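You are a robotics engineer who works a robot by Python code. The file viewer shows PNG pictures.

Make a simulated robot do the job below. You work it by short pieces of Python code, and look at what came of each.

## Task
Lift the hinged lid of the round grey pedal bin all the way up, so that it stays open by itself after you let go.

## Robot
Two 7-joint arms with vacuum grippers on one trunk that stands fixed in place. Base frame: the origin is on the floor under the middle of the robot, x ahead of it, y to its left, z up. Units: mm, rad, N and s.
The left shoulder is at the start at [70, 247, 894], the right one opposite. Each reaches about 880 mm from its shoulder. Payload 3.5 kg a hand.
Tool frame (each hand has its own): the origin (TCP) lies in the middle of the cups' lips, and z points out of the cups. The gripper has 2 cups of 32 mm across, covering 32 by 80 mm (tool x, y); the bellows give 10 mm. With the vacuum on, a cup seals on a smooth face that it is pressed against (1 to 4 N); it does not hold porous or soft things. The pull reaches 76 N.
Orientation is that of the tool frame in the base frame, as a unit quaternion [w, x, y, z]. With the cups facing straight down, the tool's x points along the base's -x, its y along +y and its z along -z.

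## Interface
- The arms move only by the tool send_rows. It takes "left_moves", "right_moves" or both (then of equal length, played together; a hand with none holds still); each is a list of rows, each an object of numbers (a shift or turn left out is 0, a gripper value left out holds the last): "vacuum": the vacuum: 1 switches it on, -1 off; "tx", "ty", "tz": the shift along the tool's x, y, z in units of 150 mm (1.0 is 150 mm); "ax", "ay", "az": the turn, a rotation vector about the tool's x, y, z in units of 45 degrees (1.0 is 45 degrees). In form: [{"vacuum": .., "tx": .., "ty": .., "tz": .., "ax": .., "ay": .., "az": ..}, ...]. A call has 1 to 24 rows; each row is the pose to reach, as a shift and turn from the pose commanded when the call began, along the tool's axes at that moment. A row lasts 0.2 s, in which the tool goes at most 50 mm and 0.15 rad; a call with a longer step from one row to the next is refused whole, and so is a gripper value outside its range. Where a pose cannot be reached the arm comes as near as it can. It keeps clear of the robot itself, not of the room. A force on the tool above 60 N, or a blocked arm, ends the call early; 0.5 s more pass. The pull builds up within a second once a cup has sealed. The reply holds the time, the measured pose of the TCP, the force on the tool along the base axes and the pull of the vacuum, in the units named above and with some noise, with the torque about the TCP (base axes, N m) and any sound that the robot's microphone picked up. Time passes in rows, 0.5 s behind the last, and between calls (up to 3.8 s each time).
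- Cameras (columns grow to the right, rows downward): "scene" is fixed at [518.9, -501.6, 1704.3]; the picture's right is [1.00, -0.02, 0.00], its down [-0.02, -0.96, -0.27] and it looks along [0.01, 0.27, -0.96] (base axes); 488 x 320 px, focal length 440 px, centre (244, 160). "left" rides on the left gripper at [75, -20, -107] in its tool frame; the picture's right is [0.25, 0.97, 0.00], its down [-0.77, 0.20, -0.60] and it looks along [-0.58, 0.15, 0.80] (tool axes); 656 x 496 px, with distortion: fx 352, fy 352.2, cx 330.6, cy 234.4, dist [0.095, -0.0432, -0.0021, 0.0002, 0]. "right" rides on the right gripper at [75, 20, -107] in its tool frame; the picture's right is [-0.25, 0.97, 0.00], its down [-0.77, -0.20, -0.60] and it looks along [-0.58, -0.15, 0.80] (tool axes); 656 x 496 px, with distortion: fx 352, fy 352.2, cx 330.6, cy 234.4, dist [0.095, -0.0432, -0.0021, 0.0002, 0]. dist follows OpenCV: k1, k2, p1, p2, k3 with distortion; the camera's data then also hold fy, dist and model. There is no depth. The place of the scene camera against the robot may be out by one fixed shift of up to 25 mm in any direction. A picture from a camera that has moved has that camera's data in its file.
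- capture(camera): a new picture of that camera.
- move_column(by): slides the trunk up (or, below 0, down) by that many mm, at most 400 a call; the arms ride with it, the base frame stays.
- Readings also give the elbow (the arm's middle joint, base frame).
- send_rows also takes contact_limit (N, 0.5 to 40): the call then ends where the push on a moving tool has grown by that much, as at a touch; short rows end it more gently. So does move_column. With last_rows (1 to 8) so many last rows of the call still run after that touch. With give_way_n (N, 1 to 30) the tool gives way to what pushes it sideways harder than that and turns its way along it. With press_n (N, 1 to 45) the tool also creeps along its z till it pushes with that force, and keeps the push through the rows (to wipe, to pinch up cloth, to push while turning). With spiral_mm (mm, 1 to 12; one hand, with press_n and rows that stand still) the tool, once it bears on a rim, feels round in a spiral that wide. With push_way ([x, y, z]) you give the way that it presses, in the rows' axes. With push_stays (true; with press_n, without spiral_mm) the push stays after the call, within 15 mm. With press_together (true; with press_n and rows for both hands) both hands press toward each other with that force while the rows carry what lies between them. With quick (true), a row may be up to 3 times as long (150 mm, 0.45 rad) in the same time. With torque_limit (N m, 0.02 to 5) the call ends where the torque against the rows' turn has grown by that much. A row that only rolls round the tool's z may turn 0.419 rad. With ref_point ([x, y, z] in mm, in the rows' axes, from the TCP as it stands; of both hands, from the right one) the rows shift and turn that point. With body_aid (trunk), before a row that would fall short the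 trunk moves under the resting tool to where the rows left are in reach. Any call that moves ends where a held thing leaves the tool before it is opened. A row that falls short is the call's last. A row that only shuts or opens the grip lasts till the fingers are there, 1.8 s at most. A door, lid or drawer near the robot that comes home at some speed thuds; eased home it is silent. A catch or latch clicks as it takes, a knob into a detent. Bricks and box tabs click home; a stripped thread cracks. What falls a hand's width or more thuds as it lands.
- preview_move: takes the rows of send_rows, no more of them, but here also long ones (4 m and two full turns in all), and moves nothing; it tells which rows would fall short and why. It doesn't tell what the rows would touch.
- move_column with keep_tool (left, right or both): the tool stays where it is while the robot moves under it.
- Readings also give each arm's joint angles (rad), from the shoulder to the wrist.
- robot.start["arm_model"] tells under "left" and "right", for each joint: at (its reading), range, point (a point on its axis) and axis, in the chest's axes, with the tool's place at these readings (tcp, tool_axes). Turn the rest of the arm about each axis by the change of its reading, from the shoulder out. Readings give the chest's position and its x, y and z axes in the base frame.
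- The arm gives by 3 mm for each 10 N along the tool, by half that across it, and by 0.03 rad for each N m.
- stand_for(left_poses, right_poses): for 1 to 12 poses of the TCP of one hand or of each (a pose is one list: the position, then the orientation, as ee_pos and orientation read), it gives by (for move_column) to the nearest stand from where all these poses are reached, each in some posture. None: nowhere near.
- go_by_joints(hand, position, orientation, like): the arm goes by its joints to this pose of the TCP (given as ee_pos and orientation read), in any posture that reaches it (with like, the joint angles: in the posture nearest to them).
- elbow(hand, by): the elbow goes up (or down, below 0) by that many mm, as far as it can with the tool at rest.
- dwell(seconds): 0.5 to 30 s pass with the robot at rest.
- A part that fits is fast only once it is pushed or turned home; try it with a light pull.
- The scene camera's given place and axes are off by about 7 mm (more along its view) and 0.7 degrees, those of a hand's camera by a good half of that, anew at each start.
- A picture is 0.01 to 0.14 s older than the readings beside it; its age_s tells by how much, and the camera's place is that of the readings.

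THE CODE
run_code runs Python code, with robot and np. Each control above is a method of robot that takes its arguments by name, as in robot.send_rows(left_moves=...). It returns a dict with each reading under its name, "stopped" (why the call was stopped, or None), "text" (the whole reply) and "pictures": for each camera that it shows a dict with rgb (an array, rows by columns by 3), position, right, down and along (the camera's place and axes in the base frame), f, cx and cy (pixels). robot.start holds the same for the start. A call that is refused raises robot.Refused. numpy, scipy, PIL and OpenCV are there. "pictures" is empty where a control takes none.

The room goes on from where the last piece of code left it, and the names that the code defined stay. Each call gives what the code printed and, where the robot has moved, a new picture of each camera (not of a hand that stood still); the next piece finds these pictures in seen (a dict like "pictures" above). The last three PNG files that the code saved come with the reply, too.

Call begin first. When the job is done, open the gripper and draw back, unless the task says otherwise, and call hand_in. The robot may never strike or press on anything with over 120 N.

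Request:
begin()

```text
The code runs in /workdir/runs/start0.
time: 0.0
left_ee_pos: [525.3, -76.2, 849.7]
left_orientation: [0.0, 0.0, 1.0, 0.0]
left_contact_force: [0.3, 0.3, -0.1]
left_moment: [-0.05, -0.02, 0.0]
left_pull: 0.0
left_joint angles: [2.409, -0.264, 0.908, 1.251, 0.922, -1.033, 0.014]
left_elbow: [312.0, 130.4, 1133.4]
right_ee_pos: [380.8, -424.1, 748.3]
right_orientation: [0.001, 0.0, 1.0, 0.001]
right_contact_force: [-0.2, 1.1, -0.1]
right_moment: [0.0, -0.02, -0.01]
right_pull: 0.1
right_joint angles: [2.726, 0.073, -0.6, 2.229, -0.201, -0.517, -0.482]
right_elbow: [236.2, -290.6, 1206.8]
trunk travel left (down, up): [-390.0, 450.0]
chest position: [-0.1, 0.0, 893.6]
chest axes: [[1.0, 0.0, -0.0001], [0.0, 1.0, 0.0002], [0.0001, -0.0002, 1.0]]
at 0 s; pictures: scene, right, left
```

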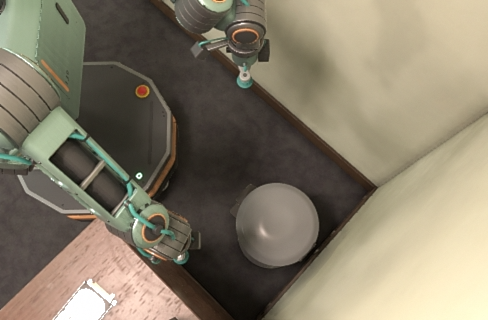

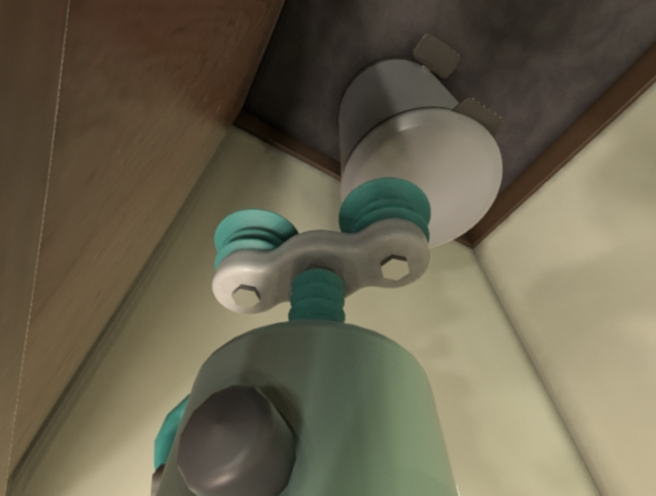

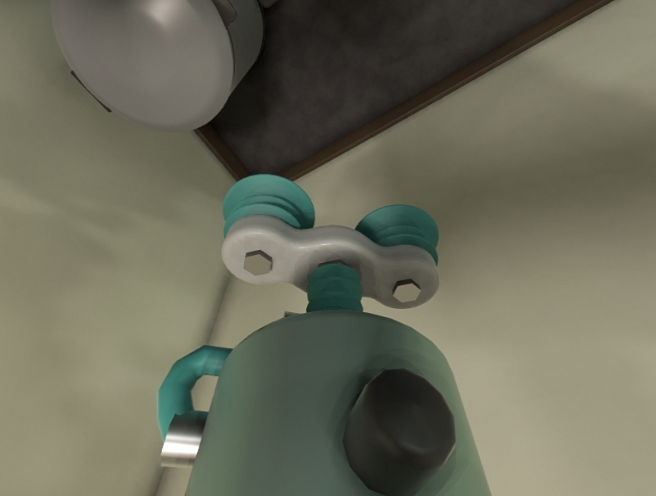

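```python
from PIL import Image
import cv2
s=robot.start
print({k:v for k,v in s.items() if k not in('pictures','text')})
for k,p in s['pictures'].items():
    print(k,{a:b for a,b in p.items() if a!='rgb'})
p=s['pictures']['scene']['rgb']
Image.fromarray(p[150:300,200:380]).resize((1080,900),Image.BICUBIC).save('a.png')
p=s['pictures']['right']['rgb']
Image.fromarray(p[0:280,300:560]).resize((1040,1120),Image.BICUBIC).save('b.png')
p=s['pictures']['left']['rgb']
Image.fromarray(p[0:200,20:320]).resize((1200,800),Image.BICUBIC).save('c.png')
```

```text
{'stopped': None, 'time': 0.0, 'left_ee_pos': [525.3, -76.2, 849.7], 'left_orientation': [0.0, 0.0, 1.0, 0.0], 'left_contact_force': [0.3, 0.3, -0.1], 'left_moment': [-0.05, -0.02, 0.0], 'left_pull': 0.0, 'left_joint angles': [2.409, -0.264, 0.908, 1.251, 0.922, -1.033, 0.014], 'left_elbow': [312.0, 130.4, 1133.4], 'right_ee_pos': [380.8, -424.1, 748.3], 'right_orientation': [0.001, 0.0, 1.0, 0.001], 'right_contact_force': [-0.2, 1.1, -0.1], 'right_moment': [0.0, -0.02, -0.01], 'right_pull': 0.1, 'right_joint angles': [2.726, 0.073, -0.6, 2.229, -0.201, -0.517, -0.482], 'right_elbow': [236.2, -290.6, 1206.8], 'trunk travel left (down, up)': [-390.0, 450.0], 'chest position': [-0.1, 0.0, 893.6], 'chest axes': [[1.0, 0.0, -0.0001], [0.0, 1.0, 0.0002], [0.0001, -0.0002, 1.0]], 'arm_model': {'left': {'at': [2.40803, -0.26267, 0.90705, 1.25053, 0.92206, -1.03254, 0.01344], 'range': [[-1.15192, 2.96706], [-0.40143, 2.56563], [-2.56563, 2.56563], [0.03491, 2.51327], [-1.46608, 1.46608], [-2.00713, 2.00713], [-3.00197, 3.00197]], 'point': [[69.9, 174.4, 0.1], [69.9, 246.9, 0.0], [139.1, 219.0, 76.9], [310.8, 130.5, 238.8], [456.8, -75.5, 186.2], [523.5, -76.5, 146.4], [523.5, -76.5, 91.4]], 'axis': [[0.0, -1.0, 0.0002], [-0.7429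, 0.0001, 0.6694], [-0.6464, 0.2596, -0.7175], [0.6923, 0.5949, -0.4085], [0.5126, -0.0069, 0.8586], [-0.0136, -0.9999, 0.0], [0.0, 0.0, 1.0]], 'slides': [False, False, False, False, False, False, False], 'tcp': [523.5, -76.5, -43.6], 'tool_axes': [[-1.0, 0.0001, 0.0], [0.0001, 1.0, 0.0], [0.0, 0.0, -1.0]]}, 'right': {'at': [2.72533, 0.07365, -0.60057, 2.22896, -0.20036, -0.51679, -0.48136], 'range': [[-1.15192, 2.96706], [-0.40143, 2.56563], [-2.56563, 2.56563], [0.03491, 2.51327], [-1.46608, 1.46608], [-2.00713, 2.00713], [-3.00197, 3.00197]], 'point': [[69.9, -174.0, 0.1], [69.9, -246.6, 0.1], [113.1, -254.4, 97.9], [236.8, -290.3, 314.5], [347.0, -405.5, 111.7], [381.1, -423.3, 44.2], [381.1, -423.3, -10.8]], 'axis': [[0.0, -1.0, 0.0002], [0.9147, -0.0001, -0.4042], [0.4031, -0.0735, 0.9122], [0.5415, 0.8227, -0.173], [-0.7702, 0.403, -0.4944], [-0.4635, -0.8861, -0.0001], [0.0004, -0.0001, -1.0]], 'slides': [False, False, False, False, False, False, False], 'tcp': [381.2, -423.3, -145.8], 'tool_axes': [[-1.0, 0.0006, -0.0004], [0.0006, 1.0, -0.0001], [0.0004, -0.0001, -1.0]]}}}
scene {'position': array([ 518.9, -501.6, 1704.3]), 'right': array([ 0.9997, -0.0241,  0.    ]), 'down': array([-0.0232, -0.9622, -0.2715]), 'along': array([ 0.0065,  0.2714, -0.9624]), 'f': 439.6, 'cx': 244.0, 'cy': 160.0, 'age_s': 0.039}
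right {'position': array([ 306.2, -404.5,  855.8]), 'right': array([2.525e-01, 9.676e-01, 3.000e-04]), 'down': array([ 0.7707, -0.2013,  0.6046]), 'along': array([ 0.5851, -0.1523, -0.7965]), 'f': 352.0, 'cx': 330.6, 'cy': 234.4, 'fy': 352.2, 'dist': array([ 0.095 , -0.0432, -0.0021,  0.0002,  0.    ]), 'model': 'radial', 'age_s': 0.05}
left {'position': array([448.7, -95.3, 957. ]), 'right': array([-2.518e-01,  9.678e-01,  7.000e-04]), 'down': array([0.7708, 0.2002, 0.6048]), 'along': array([ 0.5852,  0.1527, -0.7965]), 'f': 352.0, 'cx': 330.6, 'cy': 234.4, 'fy': 352.2, 'dist': array([ 0.095 , -0.0432, -0.0021,  0.0002,  0.    ]), 'model': 'radial', 'age_s': 0.035}
at 0 s; pictures: a.png, b.png, c.png
```

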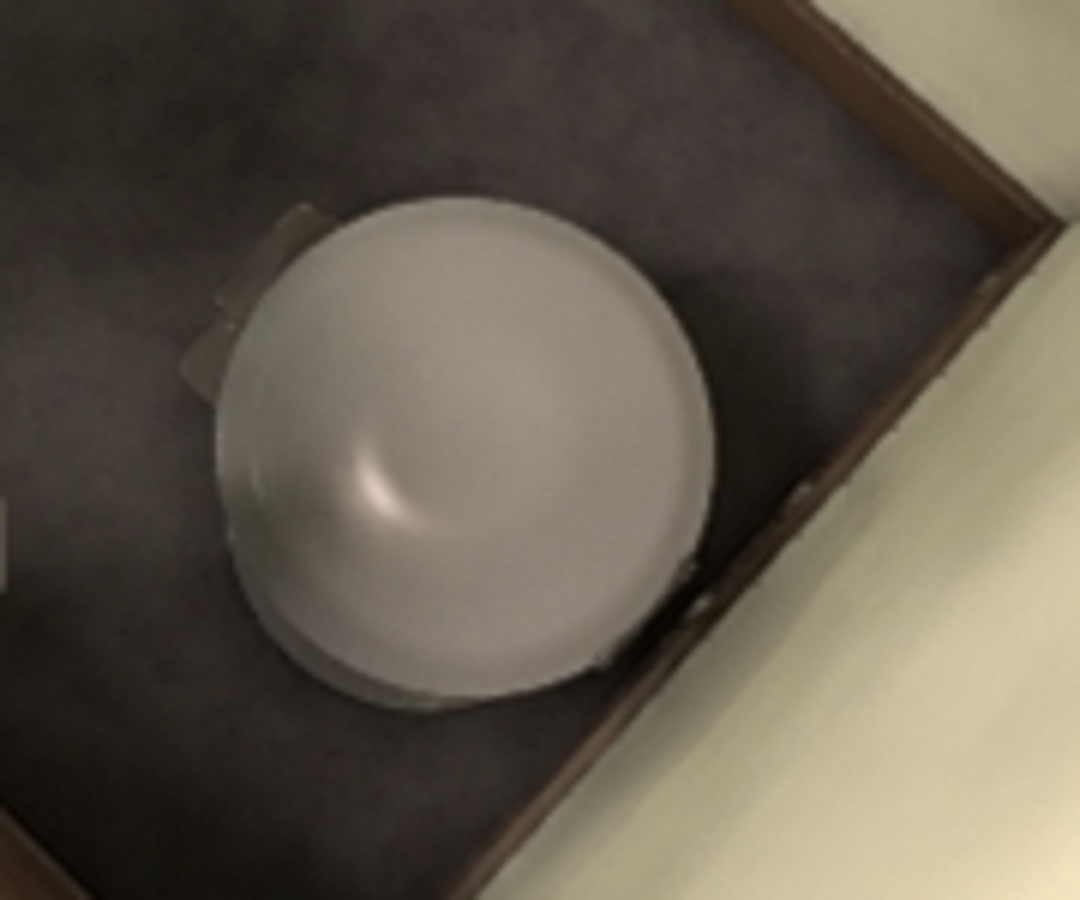

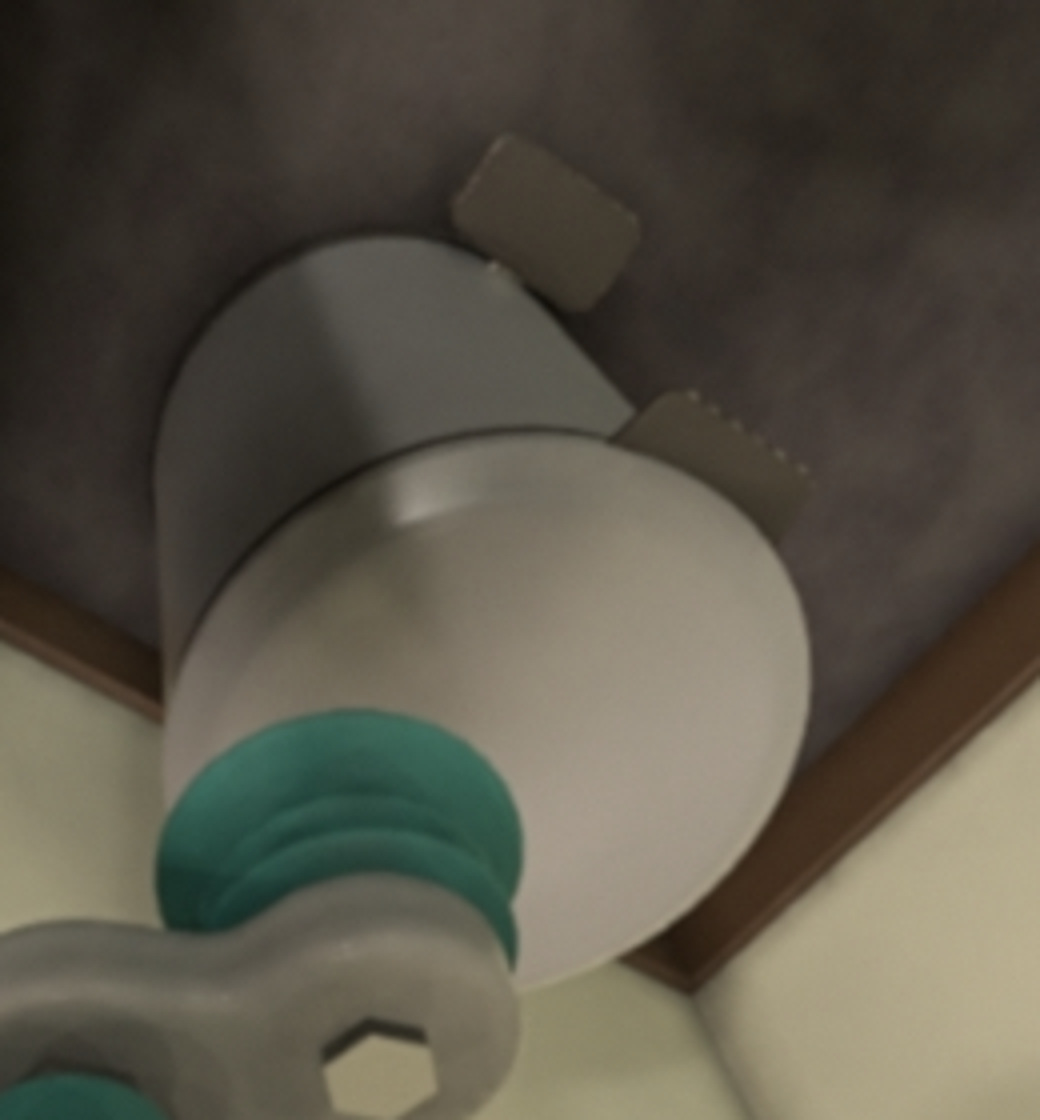

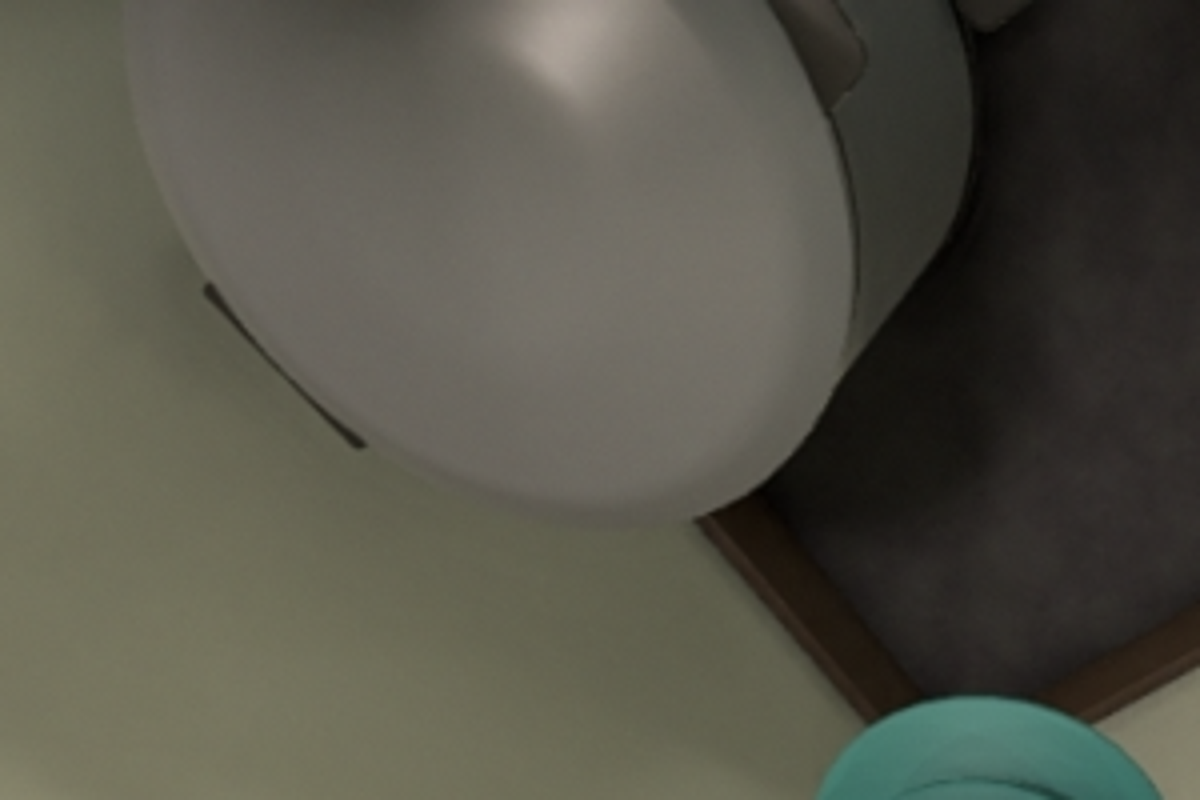

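```python
from scipy.optimize import least_squares
from scipy.spatial.transform import Rotation as Rot
def ray(p,u,v):
    if 'dist' in p:
        K=np.array([[p['f'],0,p['cx']],[0,p['fy'],p['cy']],[0,0,1]])
        x,y=cv2.undistortPoints(np.array([[[u,v]]],float),K,np.array(p['dist']))[0,0]
    else:
        x,y=(u-p['cx'])/p['f'],(v-p['cy'])/p['f']
    d=x*np.array(p['right'])+y*np.array(p['down'])+np.array(p['along'])
    return np.array(p['position'],float),d/np.linalg.norm(d)
def proj(p,X):
    X=np.atleast_2d(X)-np.array(p['position'])
    c=np.stack([X@p['right'],X@p['down'],X@p['along']],1)
    if 'dist' in p:
        K=np.array([[p['f'],0,p['cx']],[0,p['fy'],p['cy']],[0,0,1]])
        return cv2.projectPoints(c,np.zeros(3),np.zeros(3),K,np.array(p['dist']))[0][:,0]
    return c[:,:2]/c[:,2:]*p['f']+[p['cx'],p['cy']]
def tri(*rs):
    A=np.zeros((3,3));b=np.zeros(3)
    for o,d in rs:
        M=np.eye(3)-np.outer(d,d);A+=M;b+=M@o
    X=np.linalg.solve(A,b)
    return X,[round(float(np.linalg.norm(np.cross(X-o,d))),1) for o,d in rs]
def atz(r,z):
    o,d=r;return o+d*(z-o[2])/d[2]
P0=s['pictures']
S=lambda u,v:ray(P0['scene'],200+u/6-.5,150+v/6-.5)
R=lambda u,v:ray(P0['right'],300+u/4-.5,v/4-.5)
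L=lambda u,v:ray(P0['left'],20+u/4-.5,v/4-.5)
print('tab a',tri(S(305,205),R(815,485),L(866,55)))
print('tab b',tri(S(218,300),R(690,390)))
print('hinge a',tri(S(697,565),L(362,445)))
print('hinge b',tri(S(603,665),L(207,288)))
print('corner',tri(S(1060,222),R(693,990)))
pts=[S(*a) for a in [(460,196),(340,220),(260,300),(217,420),(600,237),(690,340),(716,450),(570,675),(470,697),(340,665)]]+[R(*a) for a in [(530,432),(400,460),(280,530),(200,630),(620,445),(740,510),(810,660),(770,830),(620,955)]]+[L(*a) for a in [(125,50),(160,200),(400,465),(600,527),(760,490),(855,260),(825,100)]]
def res(q):
    return [np.linalg.norm(atz(r,q[2])[:2]-q[:2])-q[3] for r in pts]
o=least_squares(res,[620,-330,400,120]);print(o.x,np.round(o.fun,1))
for uv in [(376,187),(262,318),(160,8),(270,105),(100,220),(230,318),(160,275)]:
    print(uv,[atz(ray(P0['scene'],*uv),z).round() for z in (0,80)])
```

```text
tab a (array([ 545.13585139, -207.02298578,  351.17913401]), [8.9, 6.4, 2.8])
tab b (array([ 500.37951712, -249.93491108,  344.99781595]), [3.8, 3.8])
hinge a (array([ 734.86415197, -391.31744878,  362.17422322]), [2.8, 2.8])
hinge b (array([ 685.66134914, -438.47393046,  364.69197477]), [1.5, 1.5])
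corner (array([1030.19028696, -166.20115719,   69.31528439]), [8.9, 8.9])
[ 622.77184195 -330.70554136  353.89533684  127.37649749] [ 7.7  9.5  3.3 -0.8  7.9  5.2  2.2 -6.  -6.7 -4.7  0.1  2.6  5.6  6.7
 -3.5 -7.4 -9.9 -4.7 -3.4  0.9  3.6  1.5 -1.5 -0.7 -4.3 -3. ]
(376, 187) [array([1050., -145.,    0.]), array([1025., -161.,   80.])]
(262, 318) [array([ 582., -623.,    0.]), array([ 579., -617.,   80.])]
(160, 8) [array([173., 693.,   0.]), array([189., 637.,  80.])]
(270, 105) [array([645., 215.,   0.]), array([639., 181.,  80.])]
(100, 220) [array([ -34., -249.,    0.]), array([  -8., -261.,   80.])]
(230, 318) [array([ 465., -620.,    0.]), array([ 467., -614.,   80.])]
(160, 275) [array([ 205., -462.,    0.]), array([ 219., -463.,   80.])]
at 0 s; pictures: none, as the robot has not moved
```

```python
p=s['pictures']['scene']['rgb']
Image.fromarray(p[40:320,0:300]).resize((1200,1120),Image.BICUBIC).save('a.png')
g=(255*(s['pictures']['right']['rgb']/255.)**0.6).astype(np.uint8)
Image.fromarray(g).resize((1312,992),Image.BICUBIC).save('b.png')
for uv in [(245,105),(285,2),(234,124),(120,350),(10,495),(68,2),(50,200),(25,400)]:
    print(uv,[atz(ray(P0['right'],*uv),z).round() for z in (0,80,700)])
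```

```text
(245, 105) [array([ 514., -667.,    0.]), array([ 495., -642.,   80.]), array([ 344., -452.,  700.])]
(285, 2) [array([ 352., -510.,    0.]), array([ 347., -500.,   80.]), array([ 314., -424.,  700.])]
(234, 124) [array([ 549., -711.,    0.]), array([ 527., -682.,   80.]), array([ 350., -460.,  700.])]
(120, 350) [array([ 1276., -1507.,     0.]), array([ 1186., -1404.,    80.]), array([ 483., -605.,  700.])]
(10, 495) [array([ 2425., -3045.,     0.]), array([ 2227., -2798.,    80.]), array([ 692., -885.,  700.])]
(68, 2) [array([ 251., -924.,    0.]), array([ 256., -875.,   80.]), array([ 296., -499.,  700.])]
(50, 200) [array([  628., -1282.,     0.]), array([  598., -1200.,    80.]), array([ 365., -564.,  700.])]
(25, 400) [array([ 1486., -2109.,     0.]), array([ 1376., -1950.,    80.]), array([ 521., -715.,  700.])]
at 0 s; pictures: a.png, b.png
```

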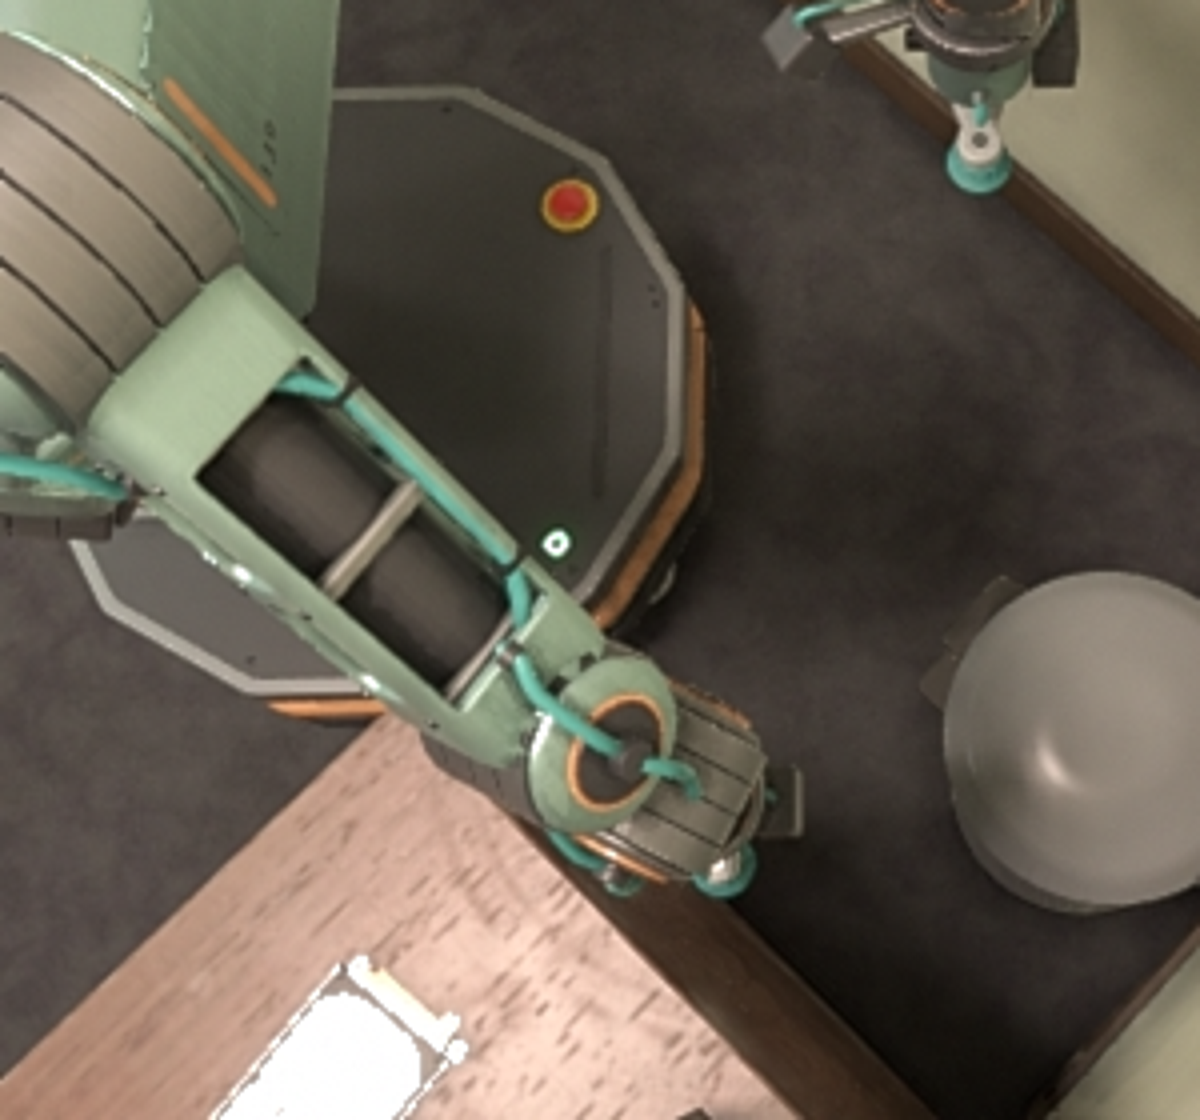

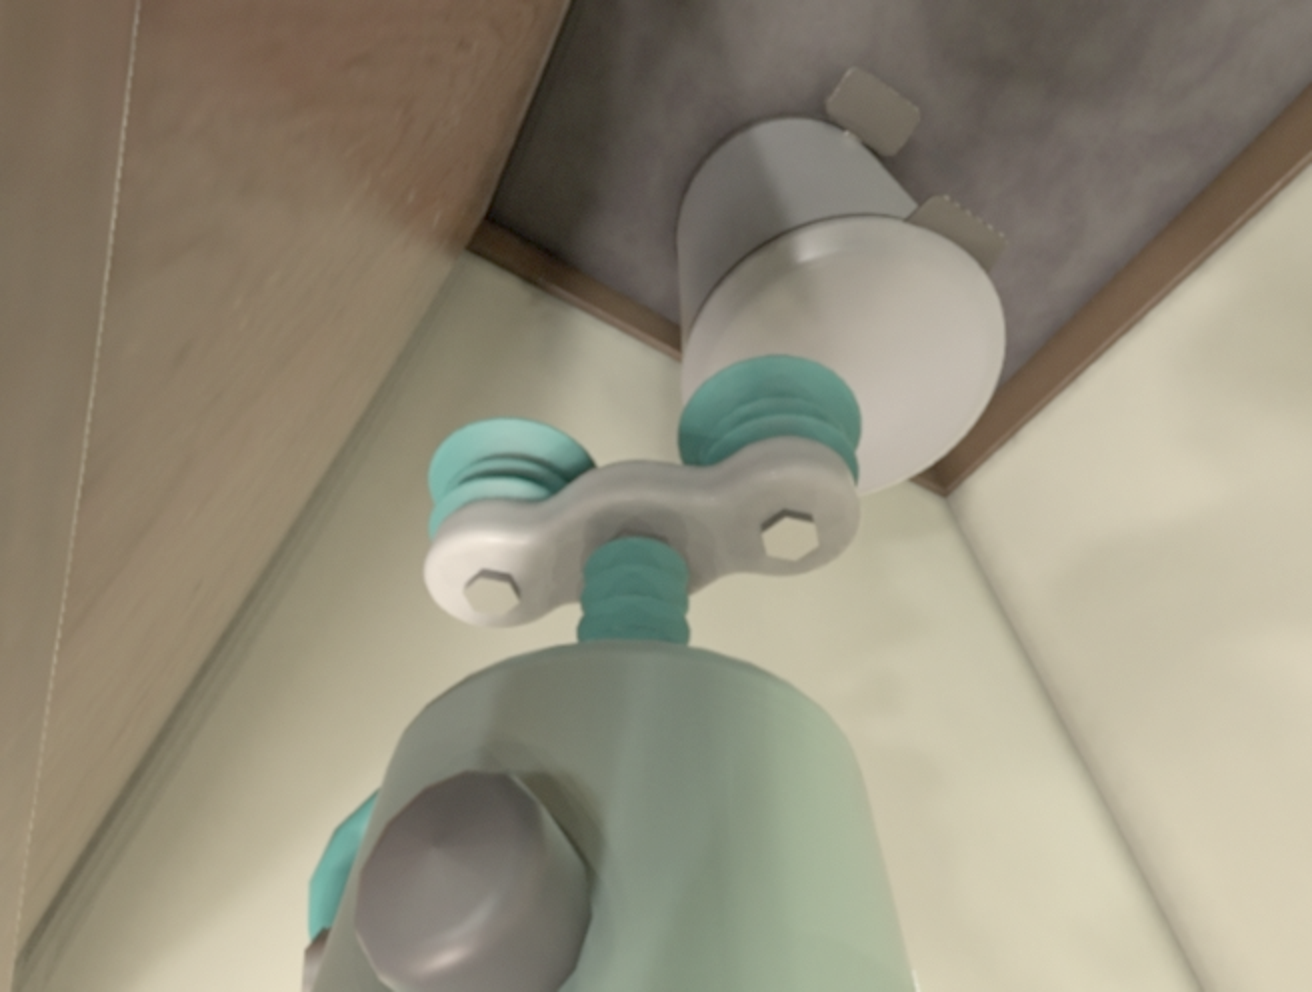

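```python
print([atz(ray(P0['scene'],97,218),z).round() for z in (700,750,800)])
print([atz(ray(P0['scene'],190,318),z).round() for z in (700,750,800)])
print('base',[atz(ray(P0['scene'],171,135),z).round() for z in (200,250,300)])
f=np.array([-0.695,0.719,0]);f/=np.linalg.norm(f);up=np.array([0,0,1.]);a=np.cross(f,up);print(a)
H=np.array([710,-415,362.])
def quat(M):
    q=Rot.from_matrix(M).as_quat();return [float(q[3]),*map(float,q[:3])]
def mat(q): return Rot.from_quat([*q[1:],q[0]]).as_matrix()
def ori(pitch,camup):
    # pitch: degrees below the horizontal
    t=np.radians(pitch);z=-f*np.cos(t)-up*np.sin(t);x=(up*np.cos(t)-f*np.sin(t))*(1 if camup else -1)
    return np.stack([x,np.cross(z,x),z],1)
for camup in (0,1):
  for pitch in (0,15):
    poses=[]
    for th in (-4,20,45,70,95):
        t=np.radians(th);X=H+265*(f*np.cos(t)+up*np.sin(t))-16*up
        poses.append([*map(float,X),*quat(ori(pitch,camup))])
    poses.append([*map(float,H+330*f-40*up),*quat(ori(pitch,camup))])
    print(camup,pitch,robot.stand_for(left_poses=poses))
```

```text
[array([ 186., -348.,  700.]), array([ 203., -356.,  750.]), array([ 219., -363.,  800.])]
[array([ 401., -569.,  700.]), array([ 407., -566.,  750.]), array([ 413., -563.,  800.])]
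base [array([268.,  23., 200.]), array([276.,   5., 250.]), array([284., -12., 300.])]
[ 0.71900503  0.69500487 -0.        ]
0 0 {'stopped': None, 'text': 'by: None', 'by': None, 'pictures': {}}
0 15 {'stopped': None, 'text': 'by: None', 'by': None, 'pictures': {}}
1 0 {'stopped': None, 'text': 'by: None', 'by': None, 'pictures': {}}
1 15 {'stopped': None, 'text': 'by: None', 'by': None, 'pictures': {}}
at 0 s; pictures: scene
```

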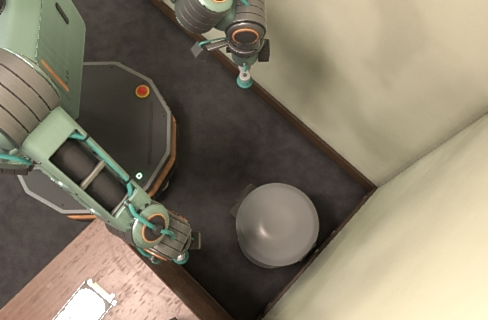

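```python
def ori(pitch,camup,yaw=0,roll=0):
    t=np.radians(pitch);z=-f*np.cos(t)-up*np.sin(t);x=(up*np.cos(t)-f*np.sin(t))*(1 if camup else -1)
    return Rot.from_euler('z',yaw,degrees=True).as_matrix()@np.stack([x,np.cross(z,x),z],1)@Rot.from_euler('z',roll,degrees=True).as_matrix()
def arcp(th,r=265):
    t=np.radians(th);return H+r*(f*np.cos(t)+up*np.sin(t))
import time
t0=time.time()
for hand in('left','right'):
 for yaw in ((0,) if hand=='left' else (0,30)):
  for camup in (0,1):
    out=[]
    for th in (-4,20,45,70,85,95):
        X=arcp(th)-16*up
        out.append(robot.stand_for(**{hand+'_poses':[[*map(float,X),*quat(ori(0,camup,yaw))]]})['by'])
    print(hand,yaw,camup,out,time.time()-t0)
```

```text
left 0 0 [-300.0, -200.0, -300.0, -200.0, None, None] 0.44839954376220703
left 0 1 [-300.0, -200.0, -300.0, -200.0, None, None] 0.8571202754974365
right 0 0 [None, None, 100.0, 0.0, -100.0, -100.0] 1.3025009632110596
right 0 1 [None, None, 100.0, 0.0, -100.0, -100.0] 1.7312004566192627
right 30 0 [-100.0, 0.0, 0.0, 0.0, 0.0, -100.0] 2.135749578475952
right 30 1 [-200.0, -100.0, -200.0, 0.0, 0.0, -100.0] 2.54072904586792
at 0 s; pictures: scene
```

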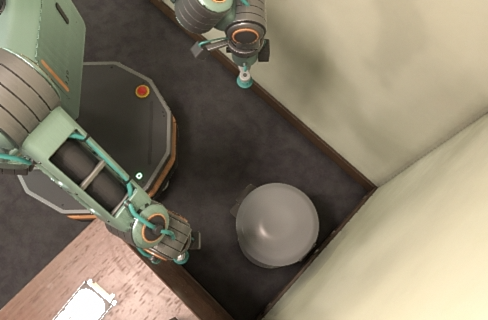

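```python
AM=s['arm_model']
def fk(hand,q,cz):
    m=AM[hand];Rm=np.eye(3);t=np.zeros(3);pts=[]
    for i in range(7):
        p=np.array(m['point'][i]);ax=np.array(m['axis'][i]);ax=ax/np.linalg.norm(ax)
        pts.append(Rm@p+t)
        Ri=Rot.from_rotvec(ax*(q[i]-m['at'][i])).as_matrix()
        t=Rm@(p-Ri@p)+t;Rm=Rm@Ri
    pts.append(Rm@np.array(m['tcp'])+t)
    return np.array(pts)+[0,0,cz],Rm@np.array(m['tool_axes']).T
def ik(hand,X,M,cz,q0,w=1.0):
    rg=np.array(AM[hand]['range']);q0=np.clip(q0,rg[:,0]+.021,rg[:,1]-.021)
    def r(q):
        p,Mm=fk(hand,q,cz)
        return np.r_[p[-1]-X,200*Rot.from_matrix(Mm@M.T).as_rotvec(),w*(q-q0)]
    o=least_squares(r,q0,bounds=(rg[:,0]+.02,rg[:,1]-.02),max_nfev=60)
    return o.x,np.linalg.norm(o.fun[:6])
cc=np.array([203,-356.])
def cabdist(P):
    # signed distance to the cabinet box (corner cc, spans -f and -a, top 760)
    d=np.c_[(P[:,:2]-cc)@f[:2],(P[:,:2]-cc)@a[:2],P[:,2]-760]
    return np.where((d<0).all(1),d.max(1),np.linalg.norm(np.maximum(d,0),axis=1))
def links(p): return np.concatenate([np.linspace(p[i],p[i+1],8) for i in range(1,7)])
rng=np.random.default_rng(0)
np.set_printoptions(precision=2,suppress=True,linewidth=160)
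rg=np.array(AM['right']['range'])
for cz in (800,700):
 for yaw in (20,35):
  for camup in (0,1):
    sols=[]
    for k in range(8):
        q,e=ik('right',arcp(-4)-16*up,ori(0,camup,yaw),cz,rng.uniform(rg[:,0],rg[:,1]),.3)
        if e<2:
            p,_=fk('right',q,cz);sols.append((cabdist(links(p)).min(),q,p[3],p[4]))
    print(cz,yaw,camup)
    for so in sorted(sols,key=lambda x:-x[0])[:4]: print('   ',round(so[0]),so[1],so[2].round(),so[3].round())
```

```text
800 20 0
    103 [ 1.13  0.05  0.22  1.35 -0.84  1.99 -0.98] [ 379. -258.  619.] [ 358. -209.  367.]
    93 [ 0.17  0.18  2.1   1.19 -1.39  0.17 -2.66] [ 145. -284.  451.] [ 284. -114.  316.]
    88 [ 0.19  0.19  2.06  1.18 -1.41  0.2  -2.65] [ 150. -286.  453.] [ 284. -115.  314.]
    81 [ 0.21  0.2   2.01  1.16 -1.45  0.24 -2.63] [ 157. -290.  455.] [ 284. -117.  311.]
800 20 1
    81 [ 0.21  0.2   2.01  1.17 -1.45  0.24  0.51] [ 157. -290.  455.] [ 284. -117.  311.]
    72 [1.06 0.25 0.78 1.41 0.43 1.94 2.98] [ 365. -315.  608.] [ 376. -164.  399.]
800 35 0
    108 [-0.03  0.25  2.42  1.41 -0.92 -0.08 -2.77] [  82. -314.  448.] [ 264. -172.  333.]
    99 [ 1.22  0.08  0.23  1.5  -0.13  1.87 -0.31] [ 394. -268.  648.] [ 358. -215.  398.]
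    90 [ 1.19  0.15  0.41  1.49  0.34  1.88 -0.01] [ 389. -287.  641.] [ 363. -194.  402.]
    3 [ 0.36  0.42  1.6   1.27 -1.45  0.39 -2.43] [ 190. -364.  484.] [ 265. -194.  305.]
800 35 1
    125 [ 1.13 -0.12 -0.21  1.35 -1.18  1.99  2.15] [ 378. -212.  620.] [ 359. -253.  366.]
    115 [-0.05  0.22  2.47  1.42 -0.88 -0.1   0.34] [  75. -307.  447.] [ 264. -171.  335.]
    85 [ 1.15  0.18  0.53  1.47  0.6   1.89 -2.98] [ 383. -296.  631.] [ 366. -182.  400.]
    75 [ 1.02  0.23  0.8   1.35  1.18  1.99 -2.6 ] [ 360. -308.  598.] [ 378. -159.  388.]
700 20 0
700 20 1
700 35 0
    114 [ 1.49 -0.03  0.03  1.84 -0.56  1.99 -0.55] [ 423. -237.  639.] [ 364. -231.  388.]
    110 [ 1.49  0.    0.07  1.84 -0.47  1.98 -0.51] [ 423. -246.  640.] [ 363. -229.  390.]
    95 [ 1.48  0.11  0.22  1.86 -0.17  1.96 -0.36] [ 422. -278.  639.] [ 364. -219.  395.]
    66 [ 1.37  0.32  0.6   1.84  0.56  1.99 -0.02] [ 402. -344.  607.] [ 370. -196.  399.]
700 35 1
    106 [ 1.49  0.03  0.1   1.85 -0.41  1.97  2.67] [ 423. -253.  641.] [ 363. -227.  391.]
    23 [ 0.15  0.49  2.05  1.76 -1.24  0.29  0.28] [ 134. -390.  378.] [ 265. -181.  306.]
    -7 [ 0.27  0.53  1.86  1.74 -1.37  0.37  0.33] [ 165. -403.  392.] [ 267. -184.  301.]
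    -11 [ 0.29  0.54  1.84  1.74 -1.39  0.38  0.33] [ 169. -404.  393.] [ 267. -184.  300.]
at 0 s; pictures: none, as the robot has not moved
```

```python
st={'r':s}
def pose(hand):
    r=st['r'];return np.array(r[hand+'_ee_pos'],float),mat(r[hand+'_orientation'])
def mkrows(hand,way,step=35,astep=.11):
    X0,M0=pose(hand);rows=[];Xp,Mp=X0,M0
    for X,M in way:
        X=np.array(X,float);rv=Rot.from_matrix(Mp.T@M).as_rotvec()
        n=max(1,int(np.ceil(max(np.linalg.norm(X-Xp)/step,np.linalg.norm(rv)/astep))))
        for i in range(1,n+1):
            Xi=Xp+(X-Xp)*i/n;Mi=Mp@Rot.from_rotvec(rv*i/n).as_matrix()
            t=M0.T@(Xi-X0)/150;w=Rot.from_matrix(M0.T@Mi).as_rotvec()/(np.pi/4)
            rows.append(dict(zip(('tx','ty','tz','ax','ay','az'),map(float,np.r_[t,w]))))
        Xp,Mp=X,M
    return rows
def show(r,hand):
    st['r']=r
    print('t',r['time'],'stopped',r['stopped'],'pos',r[hand+'_ee_pos'],'F',r[hand+'_contact_force'],'M',r[hand+'_moment'],'pull',r[hand+'_pull'],'\n  q',r[hand+'_joint angles'],'elbow',r[hand+'_elbow'],'chest',r['chest position'][2])
    for l in r['text'].split('\n'):
        if any(w in l.lower() for w in('sound','short','heard','thud','click')): print('  !!',l)
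def go(hand,way,step=35,astep=.11,**kw):
    rows=mkrows(hand,way,step,astep)
    assert len(rows)<=24,len(rows)
    r=robot.send_rows(**{hand+'_moves':rows},**kw);show(r,hand);return r
def prev(hand,way,step=45,astep=.14):
    print(robot.preview_move(**{hand+'_moves':mkrows(hand,way,step,astep)})['text'])
DOWN=np.diag([-1.,1,-1])
rx=lambda d:Rot.from_euler('x',d,degrees=True).as_matrix()
ry=lambda d:Rot.from_euler('y',d,degrees=True).as_matrix()
rz=lambda d:Rot.from_euler('z',d,degrees=True).as_matrix()
wl=[([545,-20,680],rx(-15)@DOWN),([555,-30,530],rx(-37)@DOWN)]
prev('left',wl)
wr=[([450,-330,748],DOWN)]
prev('right',wr)
```

```text
every row is in reach
every row is in reach
at 0 s; pictures: scene
```

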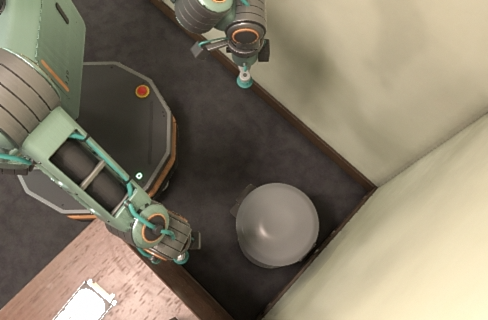

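```python
go('left',[([530,-30,680],rx(-15)@DOWN),([540,-50,540],rx(-37)@DOWN)])
go('right',[([450,-340,740],DOWN)])
```

```text
t 2.7 stopped None pos [537.9, -50.6, 540.6] F [0.2, -0.6, -0.9] M [-0.03, 0.02, -0.01] pull 0.0 
  q [1.656, 0.201, 0.895, 1.525, 0.274, -0.23, -0.126] elbow [424.0, 296.4, 907.4] chest 893.9
t 4.0 stopped None pos [451.0, -337.9, 739.8] F [-0.4, 0.7, -0.3] M [0.02, 0.02, 0.0] pull 0.2 
  q [2.642, -0.024, -0.342, 2.114, -0.213, -0.55, -0.178] elbow [267.6, -247.6, 1192.5] chest 893.8
at 4 s; pictures: scene, right, left
```

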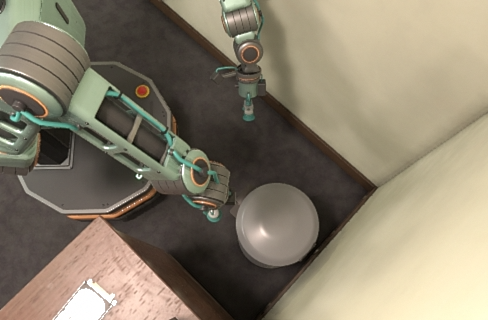

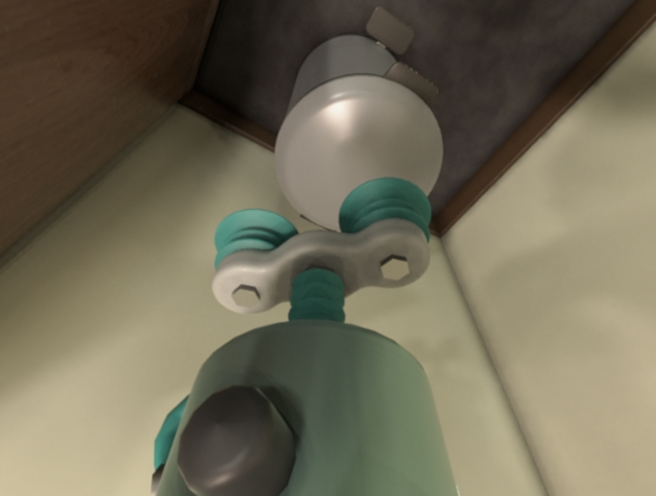

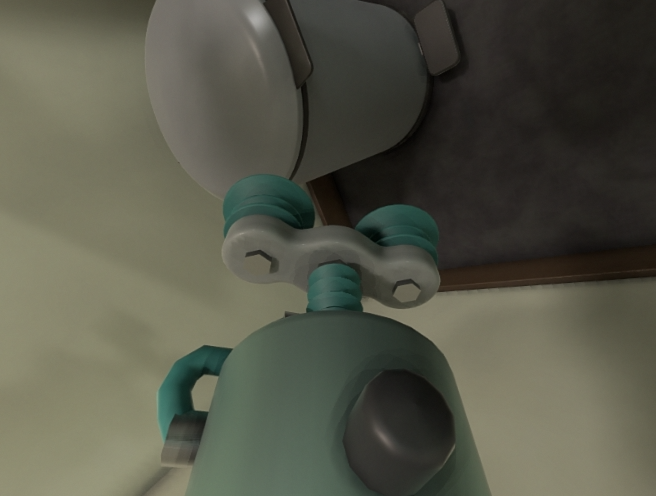

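```python
P1={k:dict(v) for k,v in seen.items()}
def crop(p,x0,y0,x1,y1,k,name,gam=.7):
    g=(255*(p['rgb'][y0:y1,x0:x1]/255.)**gam).astype(np.uint8)
    Image.fromarray(g).resize(((x1-x0)*k,(y1-y0)*k),Image.BICUBIC).save(name)
crop(P1['left'],130,0,480,220,4,'a.png')
crop(P1['right'],260,0,480,250,5,'b.png')
for cam,p,uvs in(('r1',P1['right'],[(441,236),(550,122),(655,14),(180,102),(275,153)]),('l1',P1['left'],[(445,291),(650,275)]),('l0',P0['left'],[(290,181),(450,93),(610,1)]),('sc',P0['scene'],[(376,187),(270,94),(170,7)])):
    for uv in uvs:
        X=atz(ray(p,*uv),80);print(cam,uv,X.round(),'a',round((X-H)@a),'f',round((X-H)@f))
print('elbow a',(np.array(st['r']['left_elbow'])-H)@a)
```

```text
r1 (441, 236) [1020. -181.   80.] a 386 f -47
r1 (550, 122) [767.  61.  80.] a 372 f 303
r1 (655, 14) [610. 217.  80.] a 368 f 524
r1 (180, 102) [ 524. -685.   80.] a -322 f -65
r1 (275, 153) [ 677. -533.   80.] a -106 f -63
l1 (445, 291) [869. -15.  80.] a 392 f 177
l1 (650, 275) [673. 175.  80.] a 383 f 450
l0 (290, 181) [940. -84.  80.] a 396 f 78
l0 (450, 93) [618. 240.  80.] a 389 f 535
l0 (610, 1) [384. 469.  80.] a 379 f 862
sc (376, 187) [1025. -161.   80.] a 403 f -37
sc (270, 94) [641. 229.  80.] a 398 f 511
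sc (170, 7) [231. 641.  80.] a 389 f 1092
elbow a 290.4471331370479
at 4 s; pictures: a.png, b.png
```

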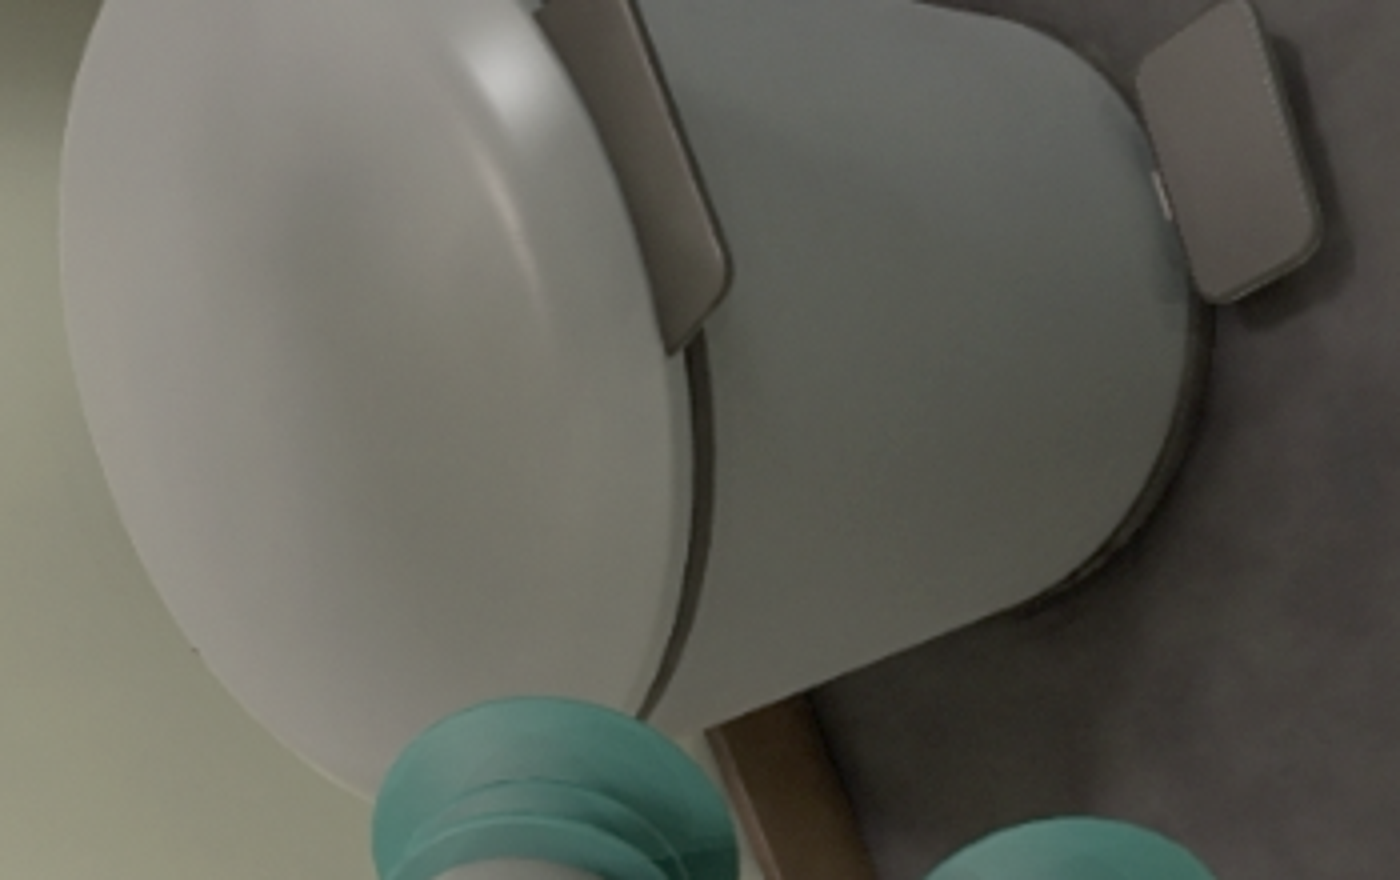

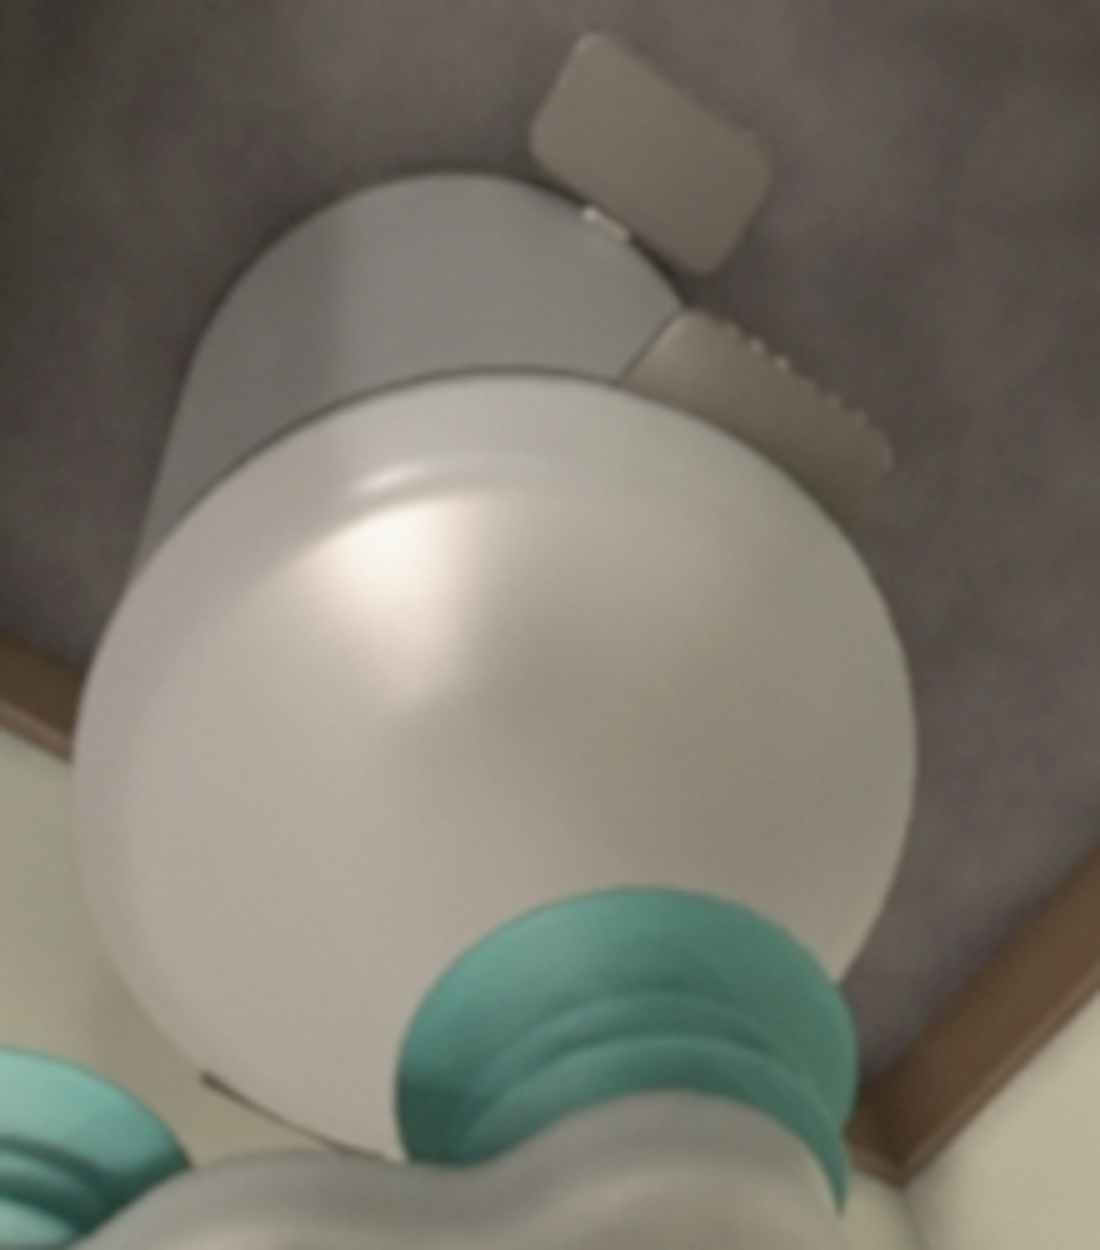

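```python
R1=lambda u,v:ray(P1['right'],260+u/5-.5,v/5-.5)
L1=lambda u,v:ray(P1['left'],130+u/4-.5,v/4-.5)
def loc(X): return np.array([(X-H)@f,(X-H)@a,X[2]]).round(1)
for n,rs in (('tab a outer',(L1(728,272),R1(890,460),R(815,485),L(864,55))),('tab a root',(L1(670,352),R1(857,535),R(782,543),L(830,108))),('tab b outer',(R1(692,308),R(688,390),S(218,300))),('tab b root',(L1(535,15),R1(617,385),R(612,442))),('hinge b',(R1(203,1078),L(207,288),S(603,665))),('pedal',(L1(1320,240),R1(772,165),R(640,228)))):
    X,e=tri(*rs);print(n,X.round(1),loc(X),e)
pts=[R1(*a_) for a_ in [(520,370),(400,386),(280,437),(180,520),(620,385)]]+[R(*a_) for a_ in [(530,432),(400,460),(280,530),(200,630)]]+[L1(*a_) for a_ in [(686,360),(694,450),(690,560),(670,650),(643,712)]]+[L(*a_) for a_ in [(855,260),(845,170)]]
o=least_squares(res,[620,-330,350,120]);print(o.x,loc(o.x[:3]),np.round(o.fun,1))
r=robot.elbow(hand='left',by=60);show(r,'left');print('elbow a',(np.array(st['r']['left_elbow'])-H)@a)
```

```text
tab a outer [ 545.  -213.8  347.1] [259.3  21.2 347.1] [3.2, 4.0, 1.5, 2.5]
tab a root [ 564.3 -224.3  348.1] [238.4  27.7 348.1] [1.2, 2.7, 1.2, 2.6]
tab b outer [ 497.6 -256.2  353.8] [261.8 -42.3 353.8] [7.7, 0.7, 8.4]
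tab b root [ 510.  -282.4  348. ] [234.4 -51.6 348. ] [0.4, 2.0, 1.7]
hinge b [ 685.2 -444.4  360. ] [ -3.8 -38.3 360. ] [9.6, 2.7, 7.1]
pedal [ 532.4 -185.6   21.1] [288.4  31.7  21.1] [2.0, 3.4, 2.7]
[ 625.35 -338.27  344.05  128.85] [114.   -7.5 344.1] [-0.1  0.8  1.7  2.4 -1.7 -0.6 -1.2 -0.9 -1.5  0.6  0.3  0.3 -0.  -0.4 -0.1  0.3]
t 5.2 stopped None pos [537.6, -50.0, 539.1] F [0.7, 0.1, 0.7] M [0.01, 0.01, 0.01] pull 0.1 
  q [1.84, -0.014, 0.469, 1.536, -0.197, -0.237, 0.18] elbow [422.1, 227.0, 958.7] chest 891.5
elbow a 239.19157434688066
at 5 s; pictures: scene
```

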